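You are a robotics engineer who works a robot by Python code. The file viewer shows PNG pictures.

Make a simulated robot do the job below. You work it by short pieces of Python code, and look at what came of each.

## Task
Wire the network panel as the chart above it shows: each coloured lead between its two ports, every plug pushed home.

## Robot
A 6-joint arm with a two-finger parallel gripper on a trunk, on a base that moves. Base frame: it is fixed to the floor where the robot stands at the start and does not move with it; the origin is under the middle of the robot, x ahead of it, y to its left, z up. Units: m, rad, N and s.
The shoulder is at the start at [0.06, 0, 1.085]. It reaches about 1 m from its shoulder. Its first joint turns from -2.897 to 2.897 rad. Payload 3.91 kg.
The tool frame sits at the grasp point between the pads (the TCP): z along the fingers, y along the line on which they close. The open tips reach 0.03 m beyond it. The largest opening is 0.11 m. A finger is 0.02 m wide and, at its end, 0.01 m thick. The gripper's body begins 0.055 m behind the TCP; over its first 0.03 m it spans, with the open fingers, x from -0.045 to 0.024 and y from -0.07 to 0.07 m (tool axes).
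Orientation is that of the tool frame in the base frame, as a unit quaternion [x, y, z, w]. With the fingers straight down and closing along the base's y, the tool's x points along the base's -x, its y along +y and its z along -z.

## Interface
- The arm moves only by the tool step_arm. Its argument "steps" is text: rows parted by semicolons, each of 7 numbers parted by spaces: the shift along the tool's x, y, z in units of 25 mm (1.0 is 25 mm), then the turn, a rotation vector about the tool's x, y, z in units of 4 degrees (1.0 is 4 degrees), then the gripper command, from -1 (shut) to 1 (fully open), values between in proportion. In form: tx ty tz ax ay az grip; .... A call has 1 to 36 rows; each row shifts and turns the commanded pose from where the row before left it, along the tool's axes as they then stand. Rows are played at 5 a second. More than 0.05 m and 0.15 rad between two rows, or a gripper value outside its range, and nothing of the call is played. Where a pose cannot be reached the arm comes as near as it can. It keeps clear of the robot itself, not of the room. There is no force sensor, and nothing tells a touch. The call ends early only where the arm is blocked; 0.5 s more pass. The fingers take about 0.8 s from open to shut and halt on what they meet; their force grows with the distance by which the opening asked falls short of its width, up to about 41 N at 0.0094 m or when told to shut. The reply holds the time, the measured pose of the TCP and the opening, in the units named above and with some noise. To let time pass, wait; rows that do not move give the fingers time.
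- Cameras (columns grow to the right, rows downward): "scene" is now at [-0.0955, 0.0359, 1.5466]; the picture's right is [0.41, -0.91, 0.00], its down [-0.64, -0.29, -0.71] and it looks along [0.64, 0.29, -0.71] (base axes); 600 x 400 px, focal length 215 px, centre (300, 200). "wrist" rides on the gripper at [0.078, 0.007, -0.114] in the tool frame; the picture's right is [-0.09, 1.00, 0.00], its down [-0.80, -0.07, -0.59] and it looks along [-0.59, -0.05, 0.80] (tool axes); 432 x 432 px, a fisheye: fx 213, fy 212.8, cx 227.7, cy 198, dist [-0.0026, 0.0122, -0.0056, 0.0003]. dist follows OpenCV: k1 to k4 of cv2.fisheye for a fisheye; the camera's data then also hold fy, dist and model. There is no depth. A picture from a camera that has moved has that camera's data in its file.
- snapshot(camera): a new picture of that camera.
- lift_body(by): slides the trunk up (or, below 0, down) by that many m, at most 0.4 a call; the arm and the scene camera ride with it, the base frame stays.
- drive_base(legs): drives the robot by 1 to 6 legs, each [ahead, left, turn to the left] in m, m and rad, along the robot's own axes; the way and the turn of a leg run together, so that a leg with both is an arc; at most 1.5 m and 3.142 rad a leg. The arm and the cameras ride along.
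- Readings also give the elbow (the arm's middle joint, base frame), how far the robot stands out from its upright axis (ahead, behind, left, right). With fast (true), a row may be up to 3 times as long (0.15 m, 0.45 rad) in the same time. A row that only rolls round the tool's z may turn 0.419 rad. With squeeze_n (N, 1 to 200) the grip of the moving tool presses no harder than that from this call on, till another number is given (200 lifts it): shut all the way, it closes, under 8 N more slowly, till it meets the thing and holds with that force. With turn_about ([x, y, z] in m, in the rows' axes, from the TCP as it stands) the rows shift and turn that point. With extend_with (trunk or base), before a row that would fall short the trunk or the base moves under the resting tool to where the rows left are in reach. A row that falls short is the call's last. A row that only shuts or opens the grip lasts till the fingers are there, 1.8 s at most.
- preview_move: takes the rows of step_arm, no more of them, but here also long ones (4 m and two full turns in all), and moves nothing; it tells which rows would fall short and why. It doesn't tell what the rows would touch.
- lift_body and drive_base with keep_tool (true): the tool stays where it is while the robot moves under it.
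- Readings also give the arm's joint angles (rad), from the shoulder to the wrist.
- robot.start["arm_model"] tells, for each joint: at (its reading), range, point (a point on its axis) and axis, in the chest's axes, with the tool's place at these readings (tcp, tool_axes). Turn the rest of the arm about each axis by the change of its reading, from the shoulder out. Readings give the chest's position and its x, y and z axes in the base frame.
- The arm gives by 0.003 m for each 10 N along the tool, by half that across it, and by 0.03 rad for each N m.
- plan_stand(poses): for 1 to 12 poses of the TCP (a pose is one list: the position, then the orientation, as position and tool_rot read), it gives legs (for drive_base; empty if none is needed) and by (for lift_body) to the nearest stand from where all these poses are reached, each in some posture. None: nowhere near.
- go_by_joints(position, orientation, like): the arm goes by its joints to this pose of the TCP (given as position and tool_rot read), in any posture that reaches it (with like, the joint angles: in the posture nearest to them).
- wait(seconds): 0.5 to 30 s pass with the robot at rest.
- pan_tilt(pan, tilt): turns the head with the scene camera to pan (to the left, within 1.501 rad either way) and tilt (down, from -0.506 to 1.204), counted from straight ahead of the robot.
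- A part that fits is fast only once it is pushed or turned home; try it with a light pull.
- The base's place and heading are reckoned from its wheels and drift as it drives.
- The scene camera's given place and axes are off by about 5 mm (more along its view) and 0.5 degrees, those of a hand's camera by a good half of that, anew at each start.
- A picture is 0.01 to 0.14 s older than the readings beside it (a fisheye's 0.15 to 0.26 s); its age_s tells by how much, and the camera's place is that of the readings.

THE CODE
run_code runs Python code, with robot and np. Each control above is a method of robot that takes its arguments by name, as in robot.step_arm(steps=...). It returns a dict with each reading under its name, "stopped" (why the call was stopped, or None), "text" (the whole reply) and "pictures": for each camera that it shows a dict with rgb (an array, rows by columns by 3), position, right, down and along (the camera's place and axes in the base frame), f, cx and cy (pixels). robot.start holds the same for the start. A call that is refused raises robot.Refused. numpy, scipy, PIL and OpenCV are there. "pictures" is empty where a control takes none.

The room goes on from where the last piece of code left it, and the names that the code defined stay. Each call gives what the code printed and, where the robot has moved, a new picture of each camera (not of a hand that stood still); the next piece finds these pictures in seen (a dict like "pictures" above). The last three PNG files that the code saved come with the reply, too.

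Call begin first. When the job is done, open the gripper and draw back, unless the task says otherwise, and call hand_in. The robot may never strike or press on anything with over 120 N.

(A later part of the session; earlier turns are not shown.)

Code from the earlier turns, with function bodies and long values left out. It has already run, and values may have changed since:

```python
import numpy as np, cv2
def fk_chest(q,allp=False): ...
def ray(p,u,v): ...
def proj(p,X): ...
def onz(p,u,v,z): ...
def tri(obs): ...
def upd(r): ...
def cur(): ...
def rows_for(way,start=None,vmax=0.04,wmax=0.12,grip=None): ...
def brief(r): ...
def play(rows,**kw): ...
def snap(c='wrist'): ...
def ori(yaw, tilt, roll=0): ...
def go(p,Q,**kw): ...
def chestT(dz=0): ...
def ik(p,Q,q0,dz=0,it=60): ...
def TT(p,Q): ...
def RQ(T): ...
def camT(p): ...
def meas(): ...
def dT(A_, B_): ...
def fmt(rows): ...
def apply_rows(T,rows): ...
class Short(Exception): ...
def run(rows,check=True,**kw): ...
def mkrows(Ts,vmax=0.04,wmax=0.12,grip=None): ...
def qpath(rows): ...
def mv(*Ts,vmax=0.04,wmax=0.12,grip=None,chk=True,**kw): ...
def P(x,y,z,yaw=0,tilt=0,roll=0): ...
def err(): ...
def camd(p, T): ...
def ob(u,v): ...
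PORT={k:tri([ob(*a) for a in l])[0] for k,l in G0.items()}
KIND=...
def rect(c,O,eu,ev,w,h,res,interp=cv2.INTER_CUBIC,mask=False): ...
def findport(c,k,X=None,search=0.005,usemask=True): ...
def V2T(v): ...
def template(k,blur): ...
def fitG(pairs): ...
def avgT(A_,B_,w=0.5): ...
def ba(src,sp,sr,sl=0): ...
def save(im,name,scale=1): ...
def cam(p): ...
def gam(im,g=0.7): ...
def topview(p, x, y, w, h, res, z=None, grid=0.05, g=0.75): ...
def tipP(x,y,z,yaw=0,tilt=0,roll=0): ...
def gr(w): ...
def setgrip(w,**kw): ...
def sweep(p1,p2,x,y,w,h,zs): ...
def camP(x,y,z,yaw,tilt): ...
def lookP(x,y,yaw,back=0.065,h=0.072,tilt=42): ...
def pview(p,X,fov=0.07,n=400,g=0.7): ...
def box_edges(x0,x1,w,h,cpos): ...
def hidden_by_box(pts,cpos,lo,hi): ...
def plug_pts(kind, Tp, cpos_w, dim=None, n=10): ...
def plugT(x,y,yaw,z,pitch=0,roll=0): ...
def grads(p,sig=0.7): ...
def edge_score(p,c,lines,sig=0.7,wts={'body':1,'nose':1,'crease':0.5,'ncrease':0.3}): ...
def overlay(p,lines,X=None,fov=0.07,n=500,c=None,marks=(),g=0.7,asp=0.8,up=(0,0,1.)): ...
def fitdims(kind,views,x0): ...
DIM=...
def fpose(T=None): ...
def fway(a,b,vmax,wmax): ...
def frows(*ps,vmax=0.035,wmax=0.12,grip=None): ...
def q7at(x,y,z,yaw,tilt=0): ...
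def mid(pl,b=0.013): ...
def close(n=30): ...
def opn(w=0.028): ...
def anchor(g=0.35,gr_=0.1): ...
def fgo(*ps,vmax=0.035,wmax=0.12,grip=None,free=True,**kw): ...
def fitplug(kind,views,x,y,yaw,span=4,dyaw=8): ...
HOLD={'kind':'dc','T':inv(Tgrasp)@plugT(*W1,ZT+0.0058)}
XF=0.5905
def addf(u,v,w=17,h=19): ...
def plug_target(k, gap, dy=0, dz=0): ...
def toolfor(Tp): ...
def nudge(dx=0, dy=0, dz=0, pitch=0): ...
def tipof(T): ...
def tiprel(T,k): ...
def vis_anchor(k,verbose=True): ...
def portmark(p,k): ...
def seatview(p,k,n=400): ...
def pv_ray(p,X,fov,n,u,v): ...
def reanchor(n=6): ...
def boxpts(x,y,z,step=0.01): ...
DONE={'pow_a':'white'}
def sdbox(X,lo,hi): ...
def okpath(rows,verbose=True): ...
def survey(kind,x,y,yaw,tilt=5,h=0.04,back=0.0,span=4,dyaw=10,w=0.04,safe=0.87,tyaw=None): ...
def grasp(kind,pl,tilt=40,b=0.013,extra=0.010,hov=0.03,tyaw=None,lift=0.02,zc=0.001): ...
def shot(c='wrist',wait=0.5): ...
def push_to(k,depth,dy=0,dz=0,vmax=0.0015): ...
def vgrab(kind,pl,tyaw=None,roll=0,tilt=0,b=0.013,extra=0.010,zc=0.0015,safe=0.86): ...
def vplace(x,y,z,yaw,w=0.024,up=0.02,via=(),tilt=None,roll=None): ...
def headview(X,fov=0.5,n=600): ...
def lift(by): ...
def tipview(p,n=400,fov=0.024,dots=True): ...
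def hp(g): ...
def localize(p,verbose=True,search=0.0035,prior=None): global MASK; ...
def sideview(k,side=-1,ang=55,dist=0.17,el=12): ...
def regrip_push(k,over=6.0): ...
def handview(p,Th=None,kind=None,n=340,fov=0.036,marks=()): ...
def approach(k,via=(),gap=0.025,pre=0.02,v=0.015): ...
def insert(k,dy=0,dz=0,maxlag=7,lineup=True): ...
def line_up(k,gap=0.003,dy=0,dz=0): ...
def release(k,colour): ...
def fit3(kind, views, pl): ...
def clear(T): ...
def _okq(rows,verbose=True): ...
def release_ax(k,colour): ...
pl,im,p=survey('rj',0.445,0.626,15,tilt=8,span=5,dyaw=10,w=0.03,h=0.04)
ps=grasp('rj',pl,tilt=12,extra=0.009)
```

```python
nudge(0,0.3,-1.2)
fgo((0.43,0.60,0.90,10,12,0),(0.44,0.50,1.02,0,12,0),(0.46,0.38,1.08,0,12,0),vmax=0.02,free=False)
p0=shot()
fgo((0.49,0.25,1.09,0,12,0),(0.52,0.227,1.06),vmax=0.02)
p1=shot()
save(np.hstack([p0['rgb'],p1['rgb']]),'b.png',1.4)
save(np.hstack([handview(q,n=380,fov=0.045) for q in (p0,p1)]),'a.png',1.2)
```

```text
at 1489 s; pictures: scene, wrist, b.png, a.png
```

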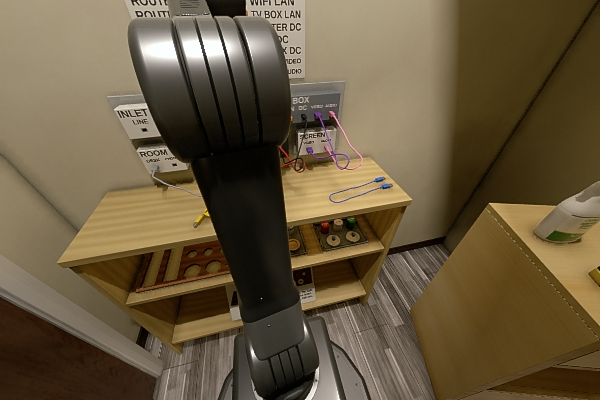

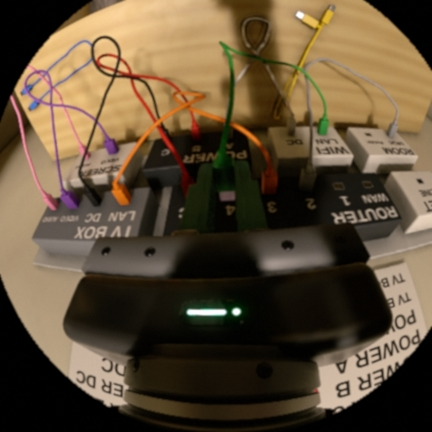

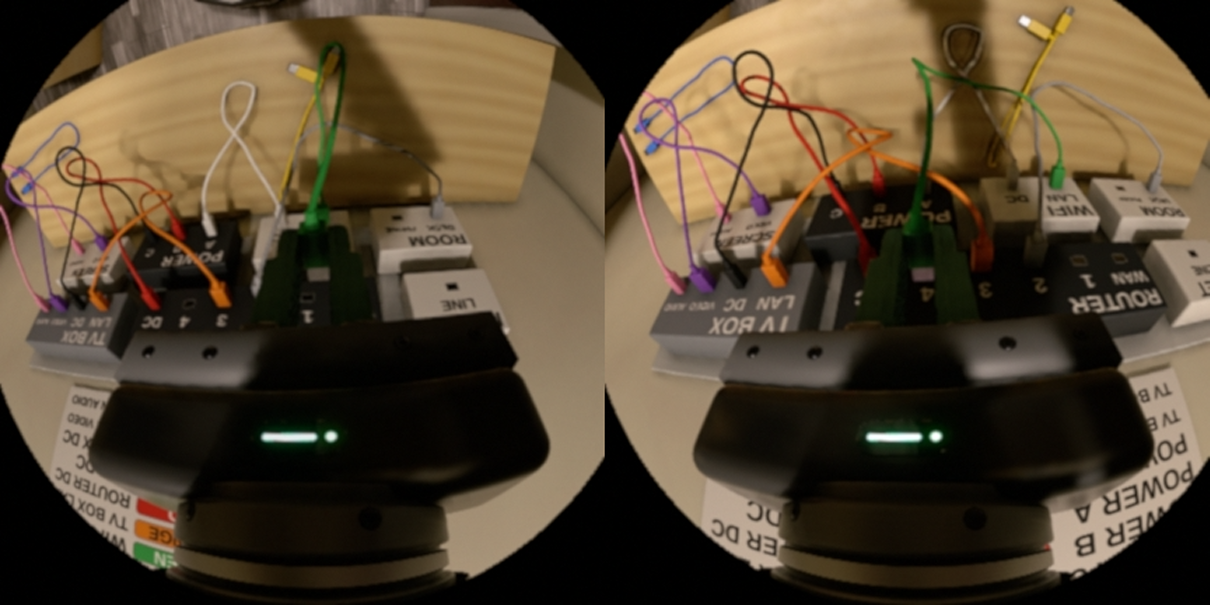

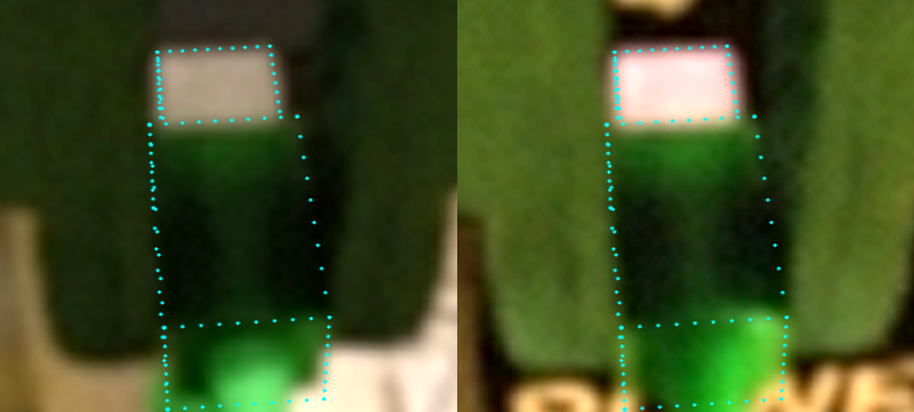

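```python
p=approach('r4',via=[(0.542,0.227,1.045,0,12,0)],gap=0.02,pre=0)
ok,im=insert('r4'); save(np.hstack([handview(p,n=300,fov=0.045,marks=portmark(p,'r4')),im]),'a.png',1.3)
```

```text
tip rel port [-19.97  -0.15  -0.06]
features 18
lined up [-3.23  0.01 -0.15] nf 24
0.5>1.4(-0.2,-0.8) | 2.0>2.1(-0.1,-0.7) | 3.5>3.2(-0.1,-0.8) | 5.0>4.0(-0.1,-0.7) | 6.5>6.0(-0.3,-0.8) | 8.0>7.0(-0.3,-0.8) | 9.5>7.3(-0.3,-0.8) | 11.0>8.1(-0.3,-0.7) | 12.5>8.7(-0.3,-0.8) | 14.0>11.6(-0.3,-0.8) | 15.5>12.9(-0.3,-0.8) | 17.0>12.9(-0.3,-0.8) | 18.5>12.7(-0.3,-0.9) nf 11
HOME at 12.74 of 13.0; under pull 12.76; again 12.91
at 1510 s; pictures: scene, wrist, a.png
```

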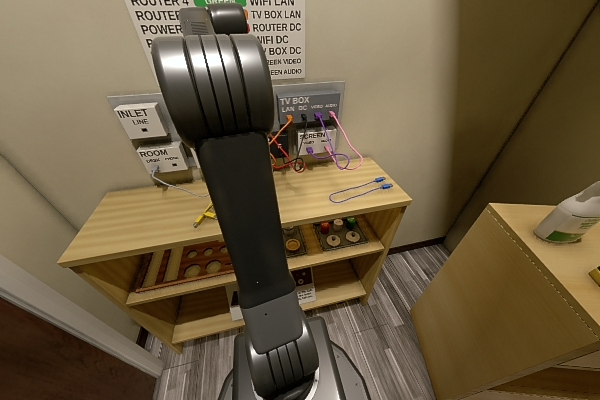

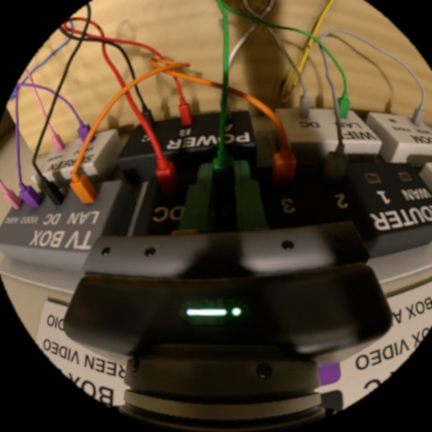

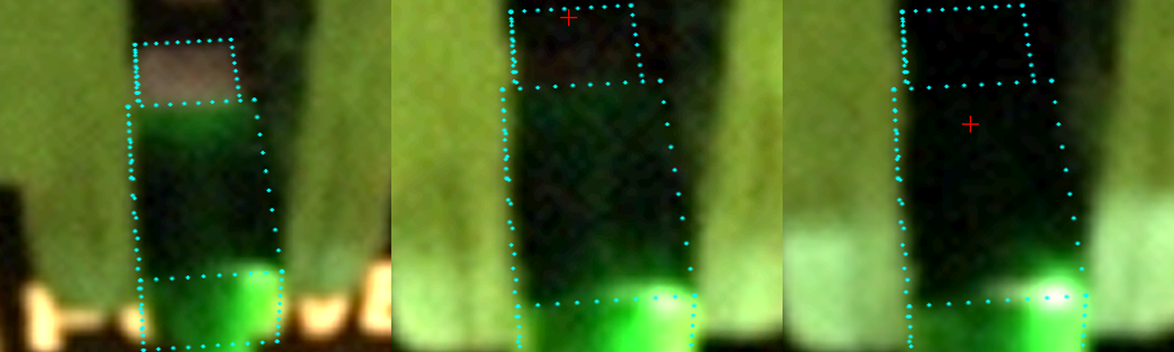

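```python
im=release('r4','green'); save(im,'a.png',1.3)
fgo((0.52,0.25,1.09),(0.45,0.44,1.08,0,5,0),(0.40,0.44,1.0,90,0,0),(0.385,0.42,0.90,155,0,0),grip=0.03,wmax=0.14)
p=shot()
save(topview(p,0.46,0.38,0.30,0.30,0.0004),'b.png',1)
```

```text
at 1521 s; pictures: scene, wrist, a.png, b.png
```

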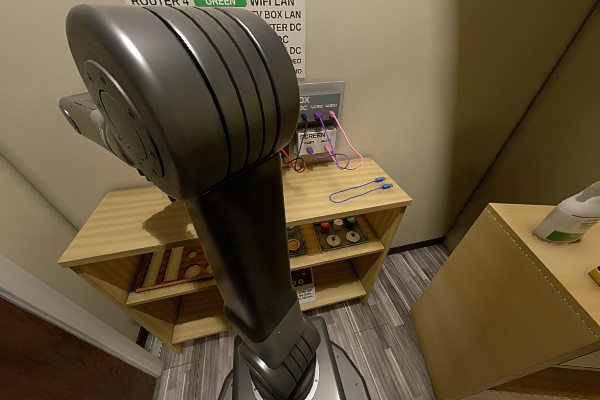

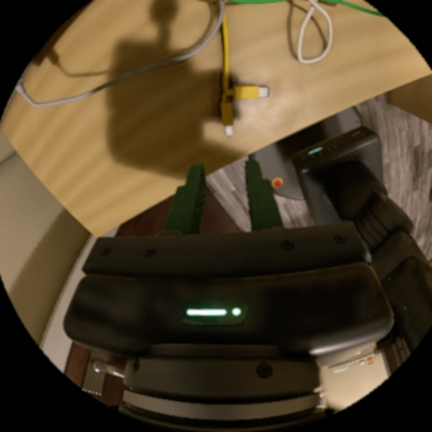

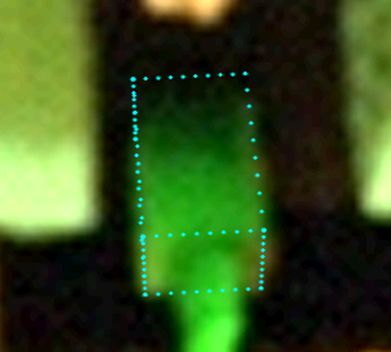

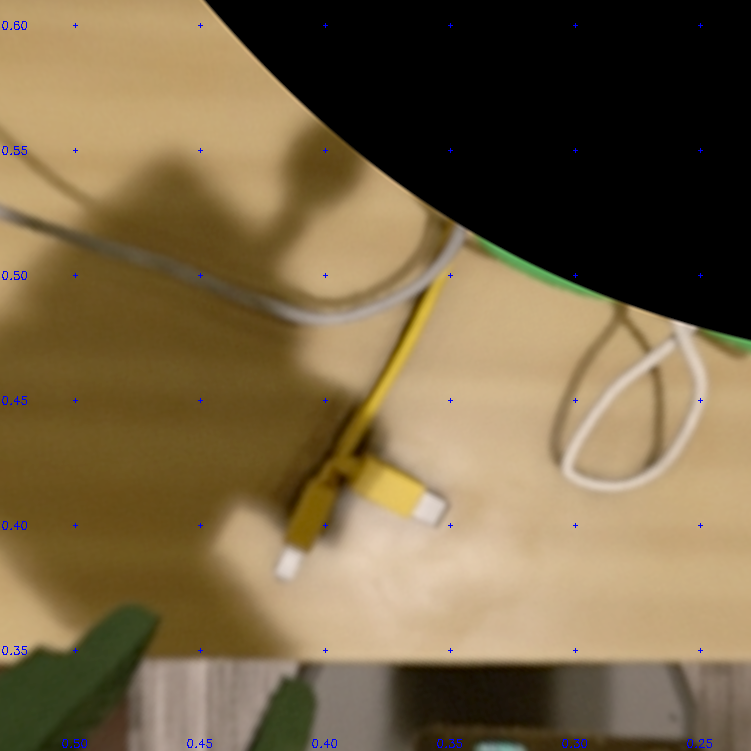

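```python
print(q7at(0.415,0.375,0.81,-117,0))
fgo((0.385,0.44,1.02,155,0,0),(0.39,0.44,1.04,60,0,0),(0.39,0.44,1.04,-30,0,0),(0.40,0.40,1.02,-117,0,0),(0.405,0.38,0.90),wmax=0.14,grip=0.03)
pl,im,p=survey('rj',0.409,0.364,-117,tilt=0,span=5,dyaw=10,w=0.03,h=0.045)
v,im2=fit3('rj',[p],pl)
save(np.hstack([im,im2]),'a.png',1.4)
```

```text
[-0.581   0.2664  0.      1.6276 -0.0014  1.2466  2.5888]
plug [   0.4112    0.3674 -112.3119] score 0.374
dx dy yaw dz pitch(down) roll [ 0.3  0.4  0.3  0.5  3.7 -0.1]
at 1532 s; pictures: scene, wrist, a.png
```

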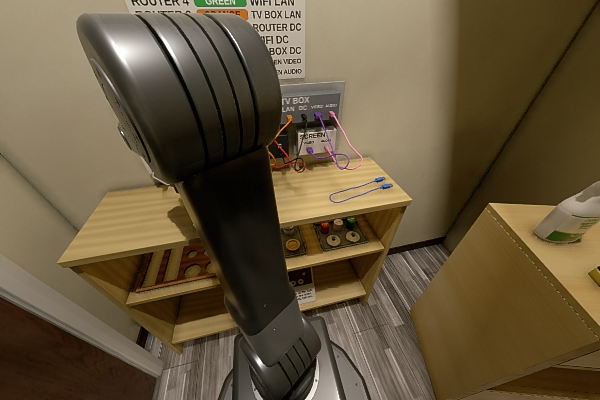

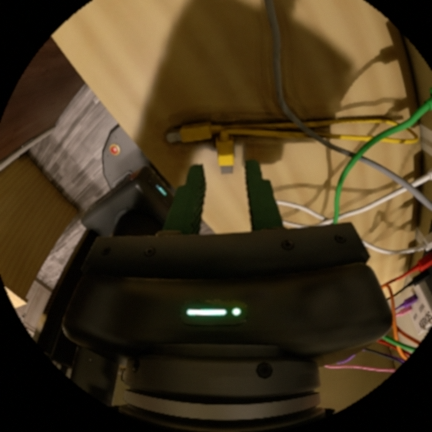

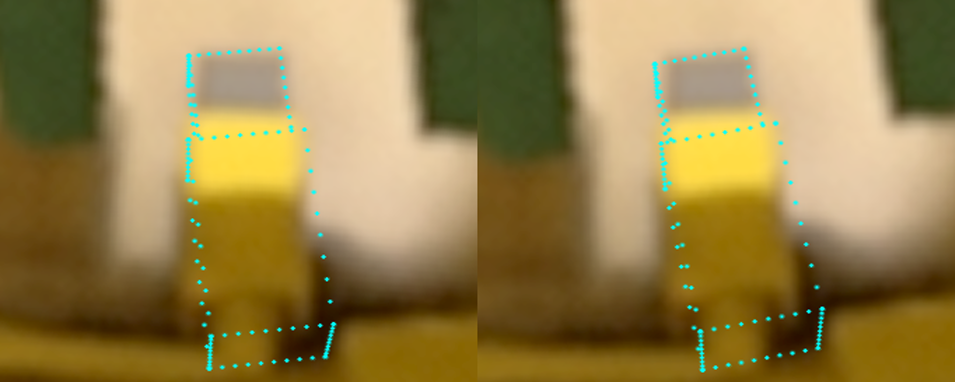

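```python
pl=np.array([0.412,0.367,-118.5])
ps=grasp('rj',pl,tilt=0,extra=0.010,zc=0.003,b=0.012)
save(np.hstack([handview(q,n=340,fov=0.05) for q in ps]),'a.png',1.3)
```

```text
opening 0.0139
err at grasp [-1.  -0.2  0.1 -2.4  0.9 -2. ]
at 1538 s; pictures: scene, wrist, a.png
```

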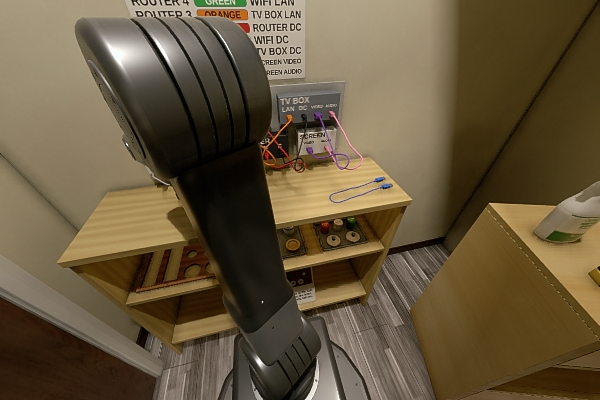

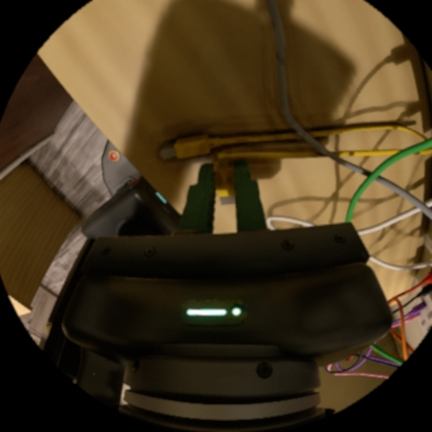

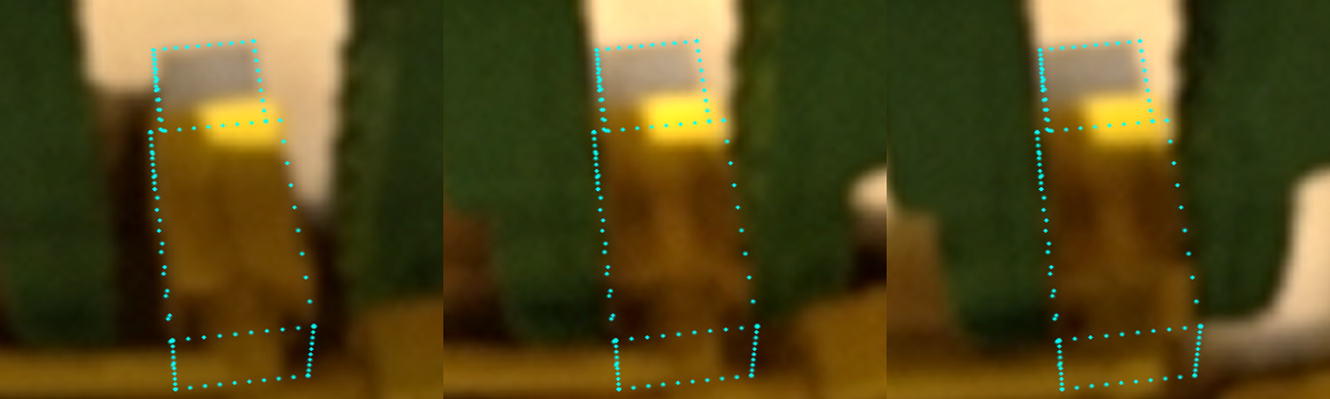

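```python
fgo((0.39,0.40,0.88),(0.38,0.42,0.95),vmax=0.015,free=False)
p0=shot()
fgo((0.39,0.43,1.03),vmax=0.015)
p1=shot()
lift(0.07)
p2=shot()
save(np.hstack([pview(p,[0.45,0.39,0.82],fov=0.3,n=450) for p in (p0,p1,p2)]),'a.png',1)
```

```text
chest 0.8496 err [ 2.1  0.9 -0.7 -2.2  0.8 -1.8]
at 1547 s; pictures: scene, wrist, a.png
```

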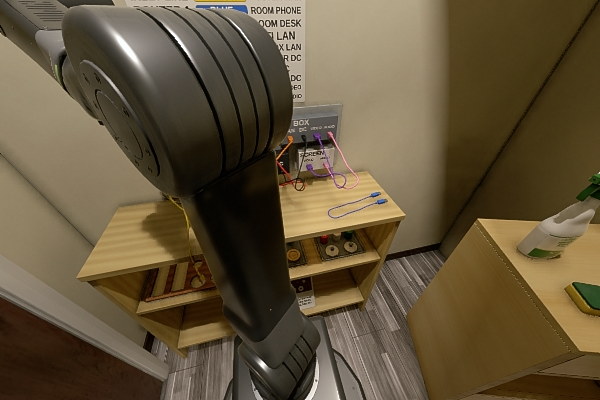

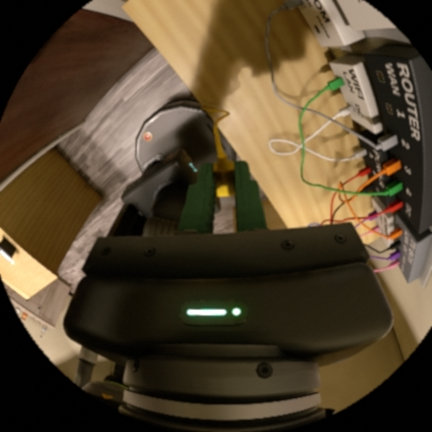

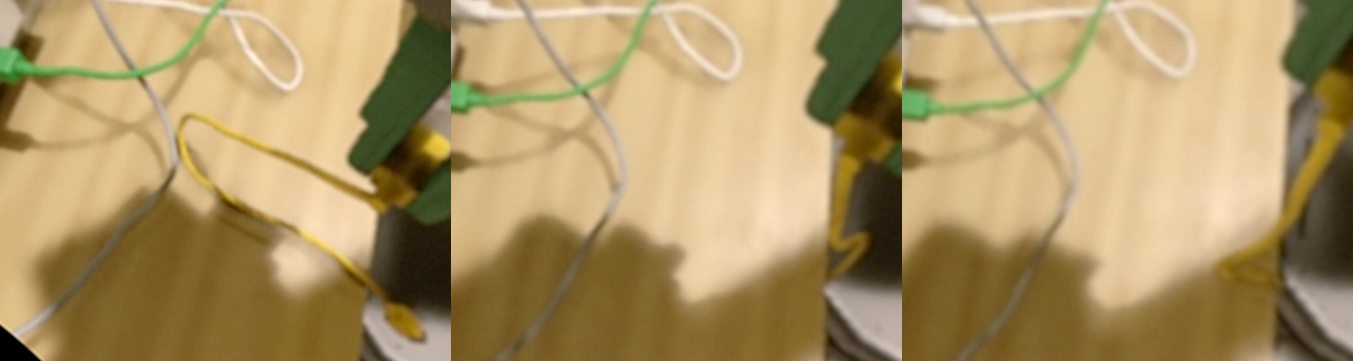

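```python
save(headview([0.34,0.42,0.76],fov=0.5,n=600),'c.png',1)
fgo((0.365,0.46,1.11),vmax=0.012)
lift(0.10); p0=shot()
lift(0.10); p1=shot(); print(fpose())
save(np.hstack([pview(p,[0.36,0.45,0.82],fov=0.3,n=450) for p in (p0,p1)]),'a.png',1)
save(headview([0.36,0.45,0.88],fov=0.5,n=600),'d.png',1)
```

```text
chest 0.949 err [-1.3  1.   0.2 -2.   0.7 -1.6]
chest 1.0506 err [ 0.2 -0.2  0.3 -2.   0.7 -1.6]
[   0.364     0.4605    1.3109 -118.5492    0.0429    0.0057]
at 1555 s; pictures: scene, wrist, c.png, a.png, d.png
```

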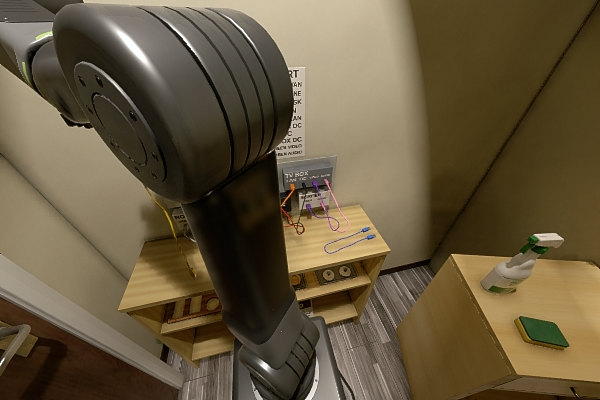

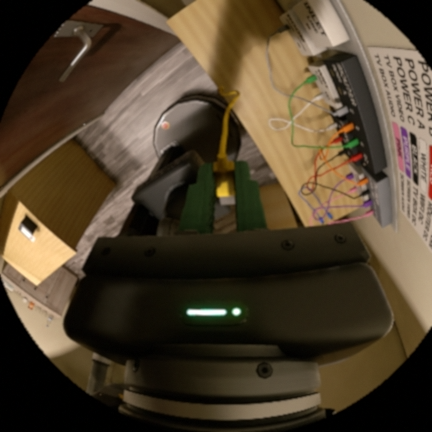

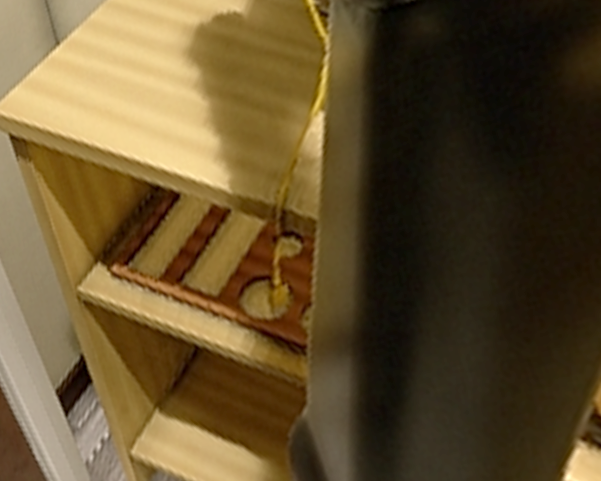

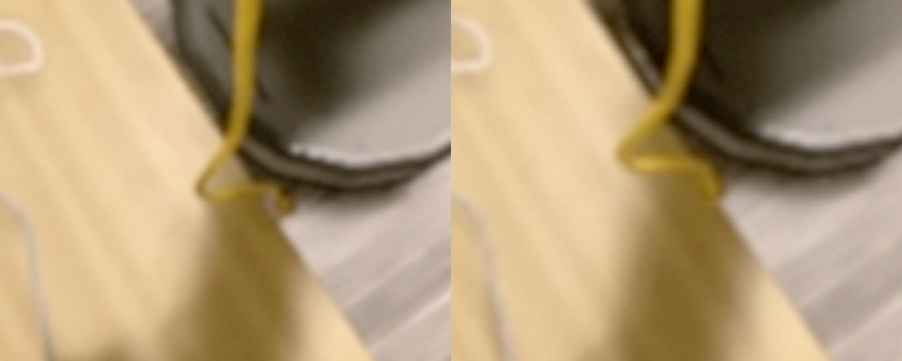

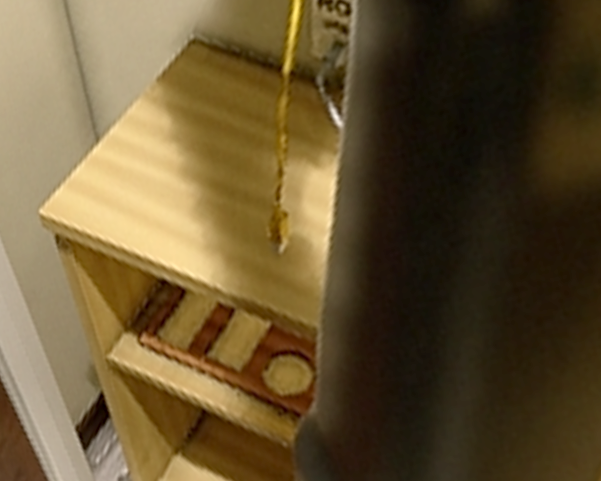

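```python
fgo((0.42,0.54,1.30,-60,5,0),(0.47,0.58,1.29,0,20,0),vmax=0.012,wmax=0.08)
upd(robot.wait(seconds=1)); p0=shot()
for c in [(0.55,0.65,1.28,70,20),(0.55,0.65,1.28,70,30),(0.55,0.65,1.22,70,25)]:
    print(c,q7at(c[0],c[1],c[2]-0.27,c[3],c[4]))
save(pview(p0,[0.45,0.58,0.85],fov=0.3,n=450),'a.png',1)
```

```text
(0.55, 0.65, 1.28, 70, 20) [-0.7751  0.7593  0.      1.1092  0.192   0.9685 -0.5663]
(0.55, 0.65, 1.28, 70, 30) [-0.7387  0.7133  0.      1.215   0.3581  0.7799 -0.7188]
(0.55, 0.65, 1.22, 70, 25) [-0.7565  0.8093  0.      1.2143  0.2998  0.7511 -0.6823]
at 1563 s; pictures: scene, wrist, a.png
```

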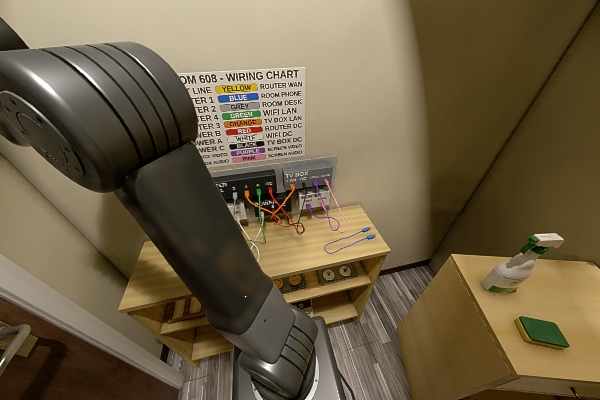

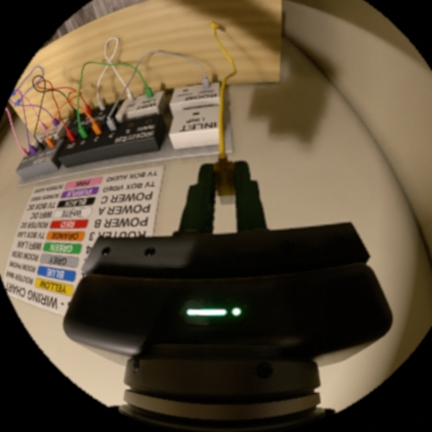

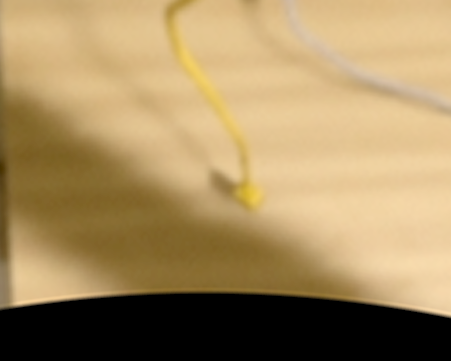

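```python
fgo((0.48,0.60,1.31,30,20,0),(0.535,0.655,1.31,70,20,0),vmax=0.01,wmax=0.06)
upd(robot.wait(seconds=2)); p0=shot()
lift(-0.03); upd(robot.wait(seconds=1)); p1=shot()
print(fpose())
save(np.hstack([topview(p,0.52,0.63,0.24,0.24,0.0006) for p in (p0,p1)]),'a.png',1.3)
```

```text
chest 1.0218 err [-0.6 -0.3  0.2 -2.3  1.5  2. ]
[ 0.5343  0.6539  1.2807 70.0127 19.983   0.0038]
at 1575 s; pictures: scene, wrist, a.png
```

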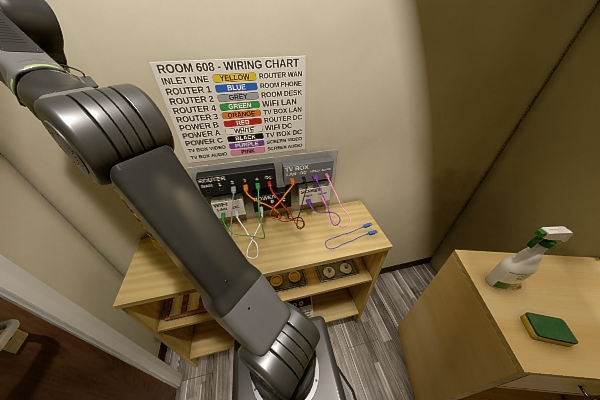

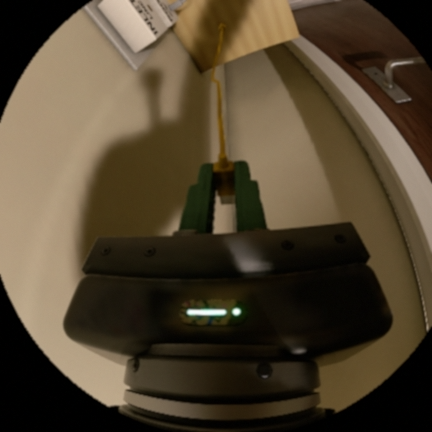

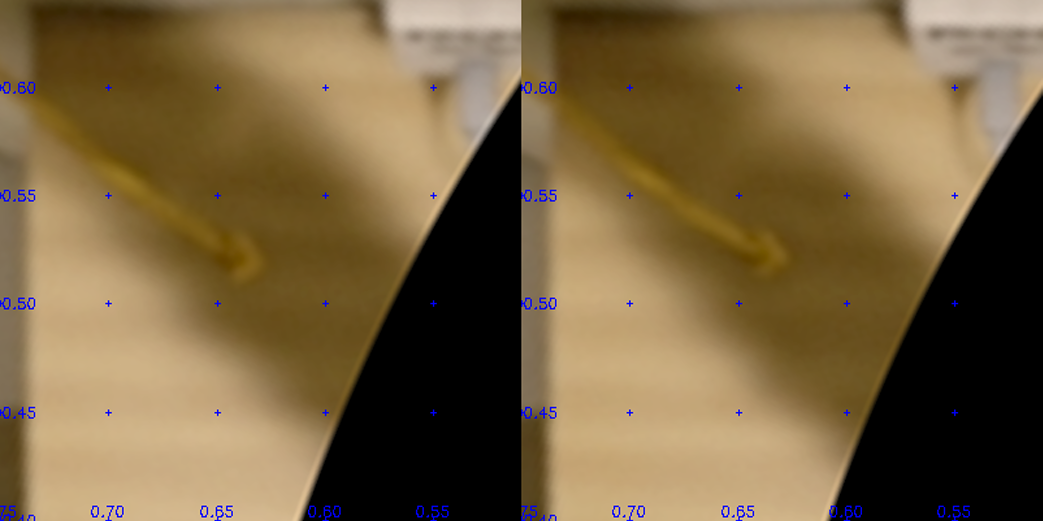

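```python
fgo((0.555,0.645,1.28,30,20,0),vmax=0.008,wmax=0.05)
upd(robot.wait(seconds=1)); p0=shot()
fgo((0.55,0.645,1.26),vmax=0.008)
fgo((0.51,0.645,1.235,30,10,0),vmax=0.008); p1=shot()
fgo((0.46,0.645,1.19,30,0,0),vmax=0.008); p2=shot()
save(np.hstack([topview(p,0.50,0.63,0.24,0.28,0.0007) for p in (p0,p1,p2)]),'a.png',1.3)
```

```text
at 1587 s; pictures: scene, wrist, a.png
```

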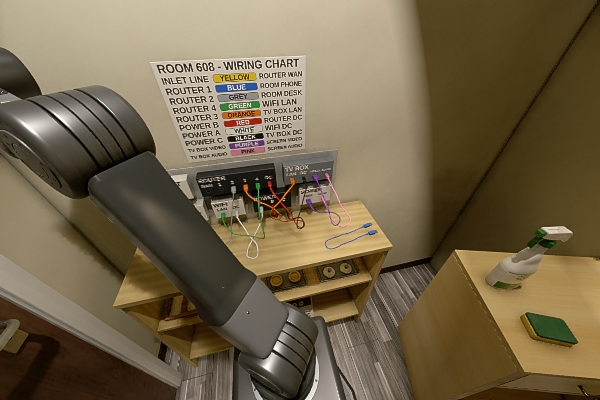

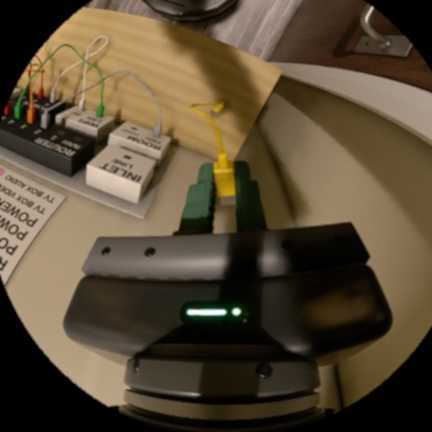

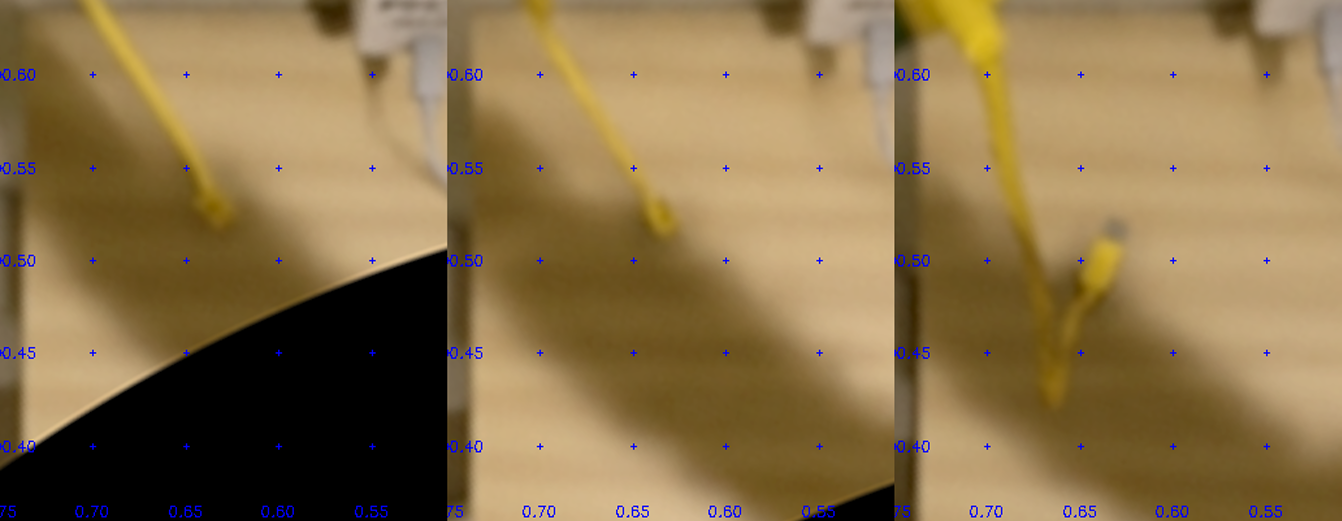

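```python
lift(-0.06); p0=shot()
fgo((0.47,0.655,1.13,20,0,0),vmax=0.008)
lift(-0.06); p1=shot()
fgo((0.49,0.665,1.05,10,5,0),vmax=0.008)
lift(-0.06); p2=shot(); print(fpose())
save(np.hstack([topview(p,0.48,0.63,0.24,0.30,0.0007) for p in (p0,p1,p2)]),'a.png',1.3)
```

```text
chest 0.9608 err [-1.   0.6  0.2 -1.6 -0.3 -2.8]
chest 0.8988 err [ 0.7 -0.4 -0.7  5.8  0.4 -0.9]
chest 0.841 err [-0.8  0.3 -0.2  5.4 -2.   1. ]
[ 0.489   0.6652  0.9896 10.005   5.0261  0.0042]
at 1601 s; pictures: scene, wrist, a.png
```

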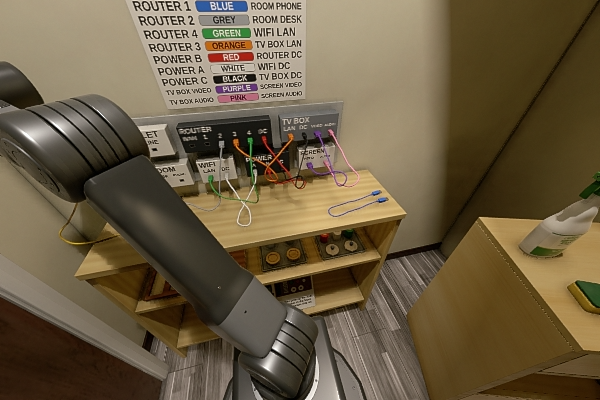

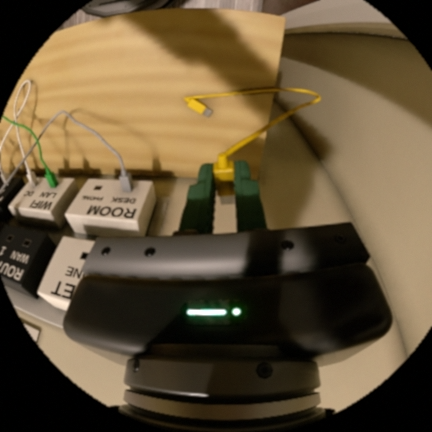

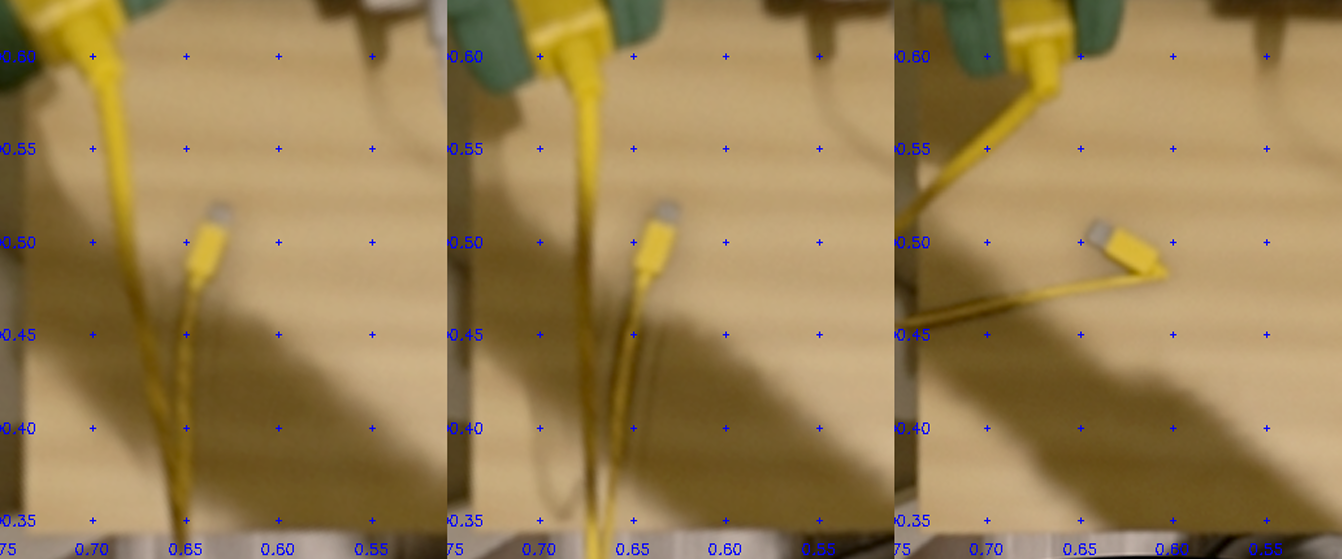

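```python
fgo((0.45,0.645,1.05,10,0,0),(0.41,0.61,1.05,10,0,0),vmax=0.008); upd(robot.wait(seconds=1)); p0=shot()
h0=headview([0.42,0.62,0.86],fov=0.45,n=500)
fgo((0.41,0.575,1.0,10,0,0),vmax=0.008); upd(robot.wait(seconds=1)); p1=shot()
h1=headview([0.42,0.62,0.86],fov=0.45,n=500)
save(np.hstack([topview(p,0.42,0.60,0.40,0.36,0.0008) for p in (p0,p1)]),'a.png',1.2)
save(np.hstack([h0,h1]),'c.png',1)
```

```text
at 1611 s; pictures: scene, wrist, a.png, c.png
```

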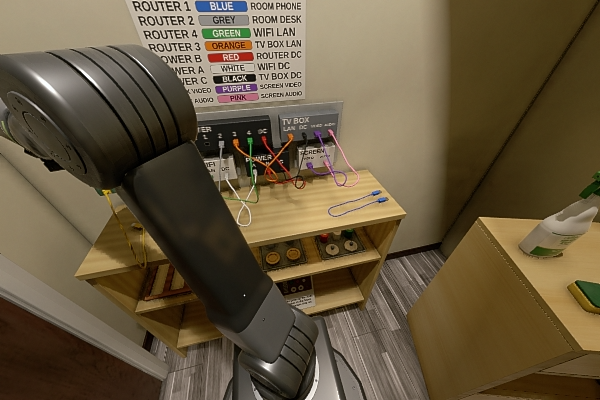

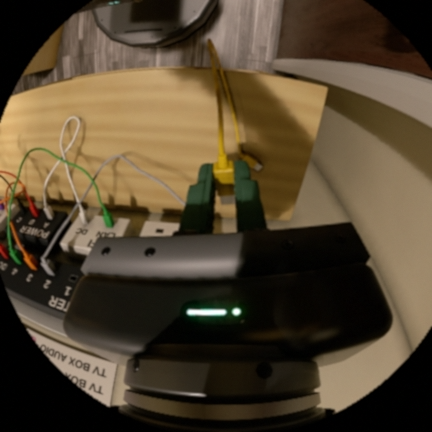

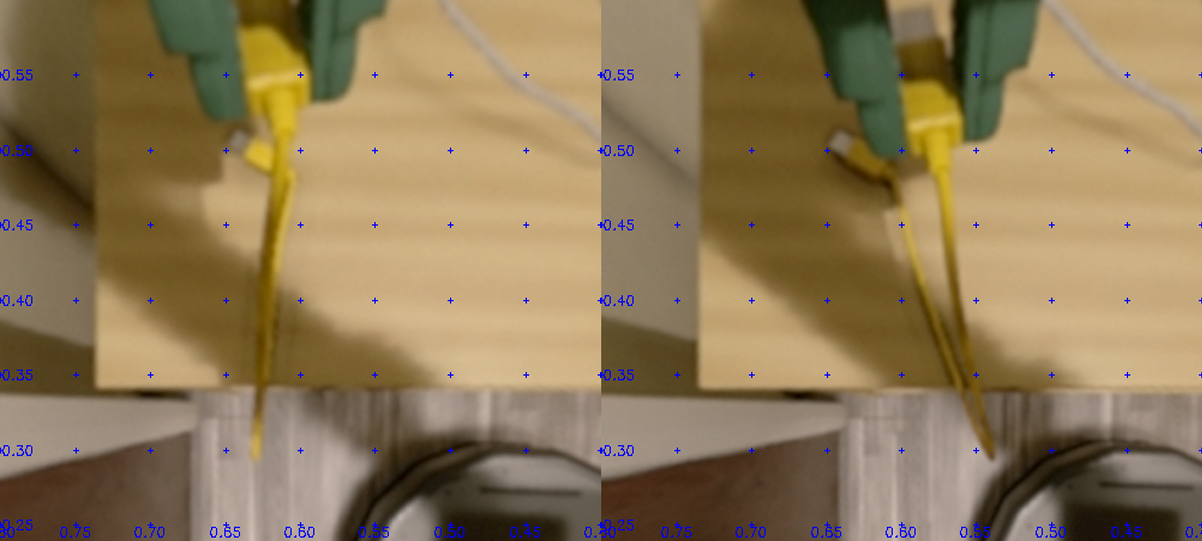

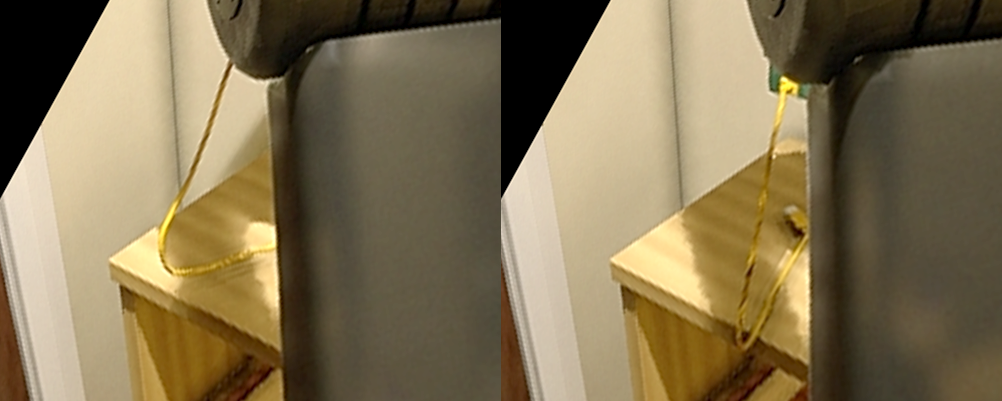

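```python
fgo((0.435,0.565,0.98,20,5,0),vmax=0.008)
lift(-0.06); p0=shot()
fgo((0.44,0.62,0.875,30,10,0),vmax=0.008); p1=shot()
fgo((0.445,0.675,0.835,35,15,0),vmax=0.008); p2=shot()
print(fpose())
save(np.hstack([p['rgb'] for p in (p0,p1,p2)]),'a.png',1.1)
save(headview([0.42,0.60,0.83],fov=0.45,n=600),'c.png',1)
```

```text
chest 0.7824 err [ 0.7 -0.3  1.6 -3.4  1.6 -3. ]
[ 0.4449  0.6748  0.8354 35.0081 14.9823  0.0108]
at 1620 s; pictures: scene, wrist, a.png, c.png
```

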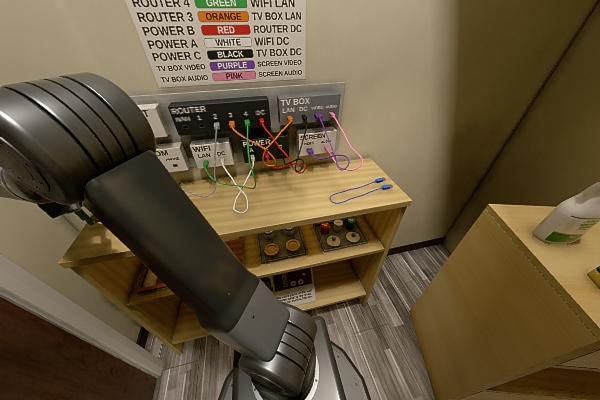

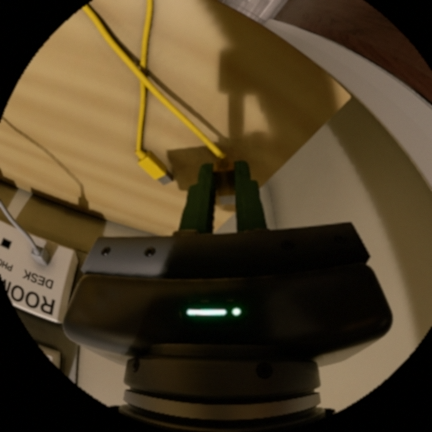

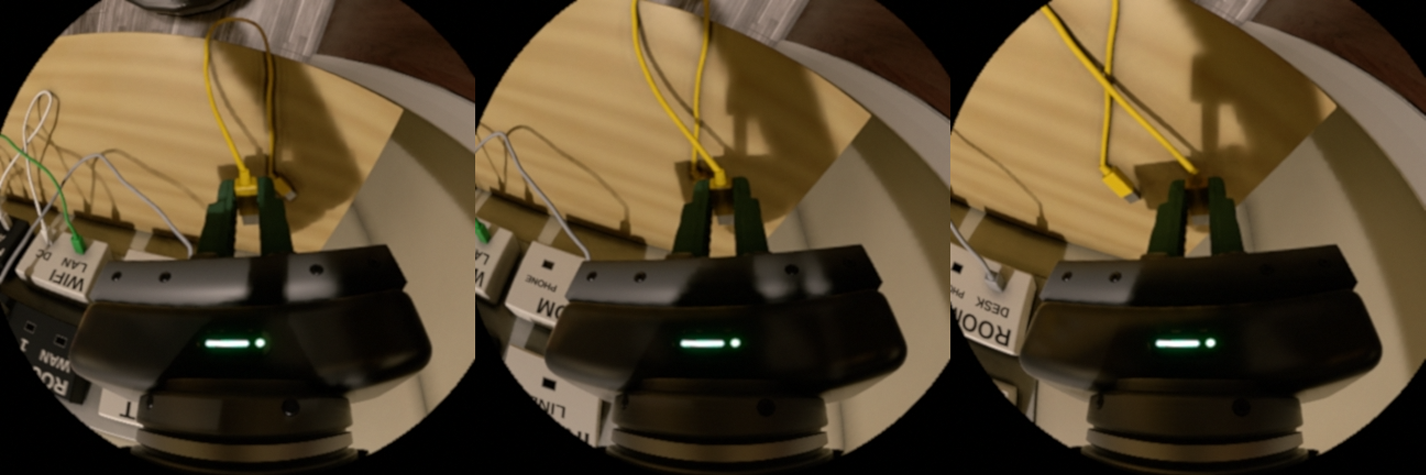

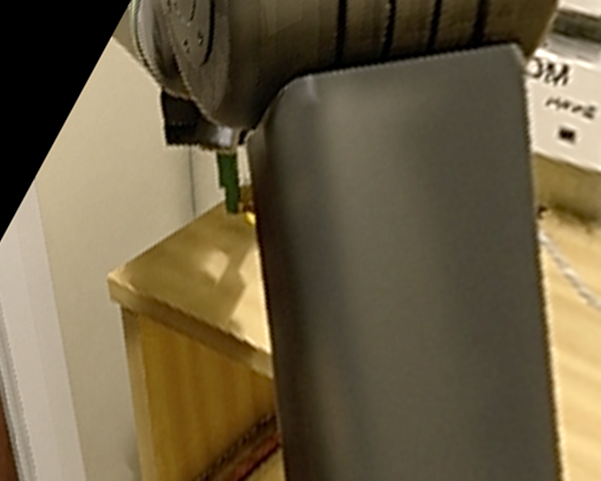

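```python
fgo((0.445,0.675,0.8045,45,15,0),vmax=0.006,free=False); print(err())
opn(0.02); upd(robot.wait(seconds=0.7)); opn(0.028)
fgo((0.445,0.675,0.85),vmax=0.012); p0=shot()
fgo((0.42,0.62,0.95,20,0,0),vmax=0.02); p1=shot()
save(topview(p1,0.42,0.58,0.36,0.30,0.0005),'a.png',1.2)
```

```text
[ 0.4 -0.7 -1.9 -1.3 -2.6  0.4]
at 1628 s; pictures: scene, wrist, a.png
```

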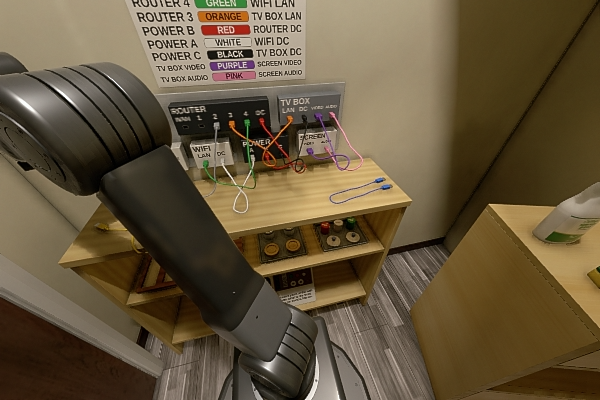

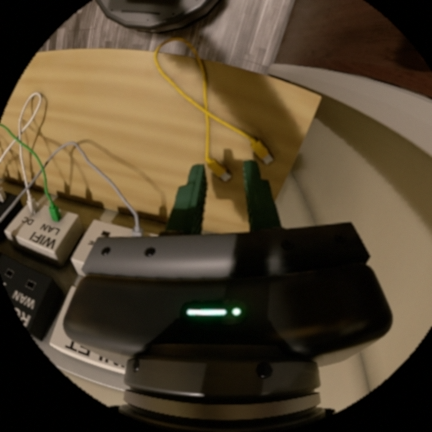

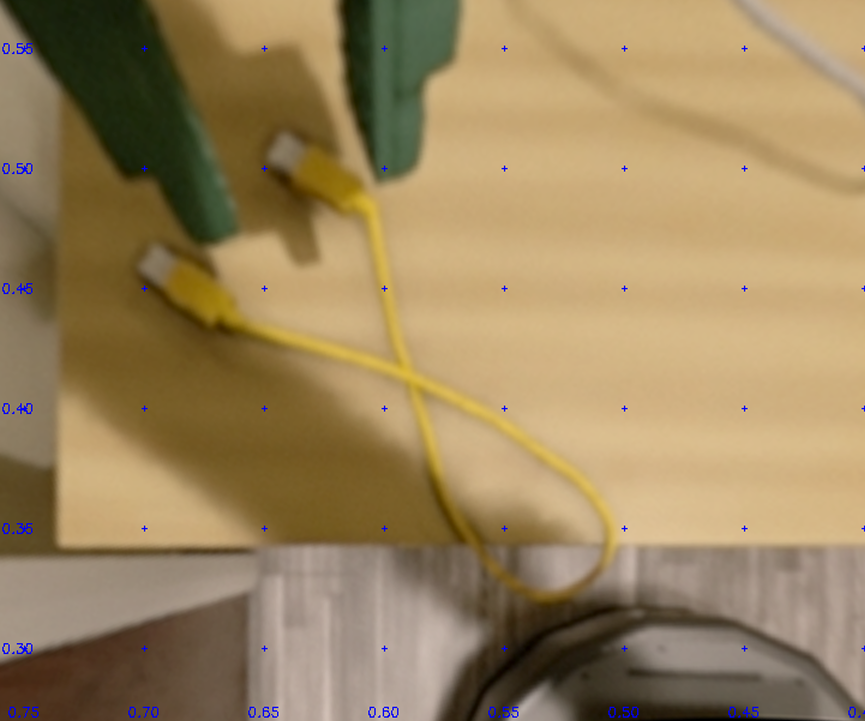

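```python
fgo((0.44,0.55,1.04,0,5,0),(0.50,0.35,1.11,0,0,0),(0.50,0.05,1.11,-20,0,0),(0.47,-0.20,1.08,-80,0,0),(0.445,-0.225,0.92,-80,0,0),grip=0.03,wmax=0.14)
p=shot()
save(topview(p,0.45,-0.13,0.34,0.26,0.0004),'b.png',1)
save(headview([0.45,-0.1,0.87],fov=0.45,n=600),'c.png',1)
```

```text
path problem [-0.94  0.39  0.    0.   -0.07  1.74  0.11  0.  ] [0.71 0.84 0.   0.87 0.   2.32 0.82 0.01]
Traceback (most recent call last):
  File "code179", line 1, in <module>
    fgo((0.44,0.55,1.04,0,5,0),(0.50,0.35,1.11,0,0,0),(0.50,0.05,1.11,-20,0,0),(0.47,-0.20,1.08,-80,0,0),(0.445,-0.225,0.92,-80,0,0),grip=0.03,wmax=0.14)
    ~~~^^^^^^^^^^^^^^^^^^^^^^^^^^^^^^^^^^^^^^^^^^^^^^^^^^^^^^^^^^^^^^^^^^^^^^^^^^^^^^^^^^^^^^^^^^^^^^^^^^^^^^^^^^^^^^^^^^^^^^^^^^^^^^^^^^^^^^^^^^^^^^^^^^
  File "code34", line 8, in fgo
    if not okpath(rows): raise Short()
                         ^^^^^^^^^^^^^
Short
at 1628 s; pictures: none, as the robot has not moved
```

```python
fgo((0.44,0.55,1.03,0,12,0),(0.50,0.35,1.09,0,18,0),(0.50,0.05,1.09,0,18,0),(0.48,-0.18,1.06,0,18,0),(0.46,-0.23,0.98,-40,10,0),(0.445,-0.235,0.91,-80,0,0),grip=0.03,wmax=0.14)
p=shot()
save(topview(p,0.45,-0.13,0.34,0.26,0.0004),'b.png',1)
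save(headview([0.45,-0.1,0.87],fov=0.45,n=600),'c.png',1)
```

```text
at 1637 s; pictures: scene, wrist, b.png, c.png
```

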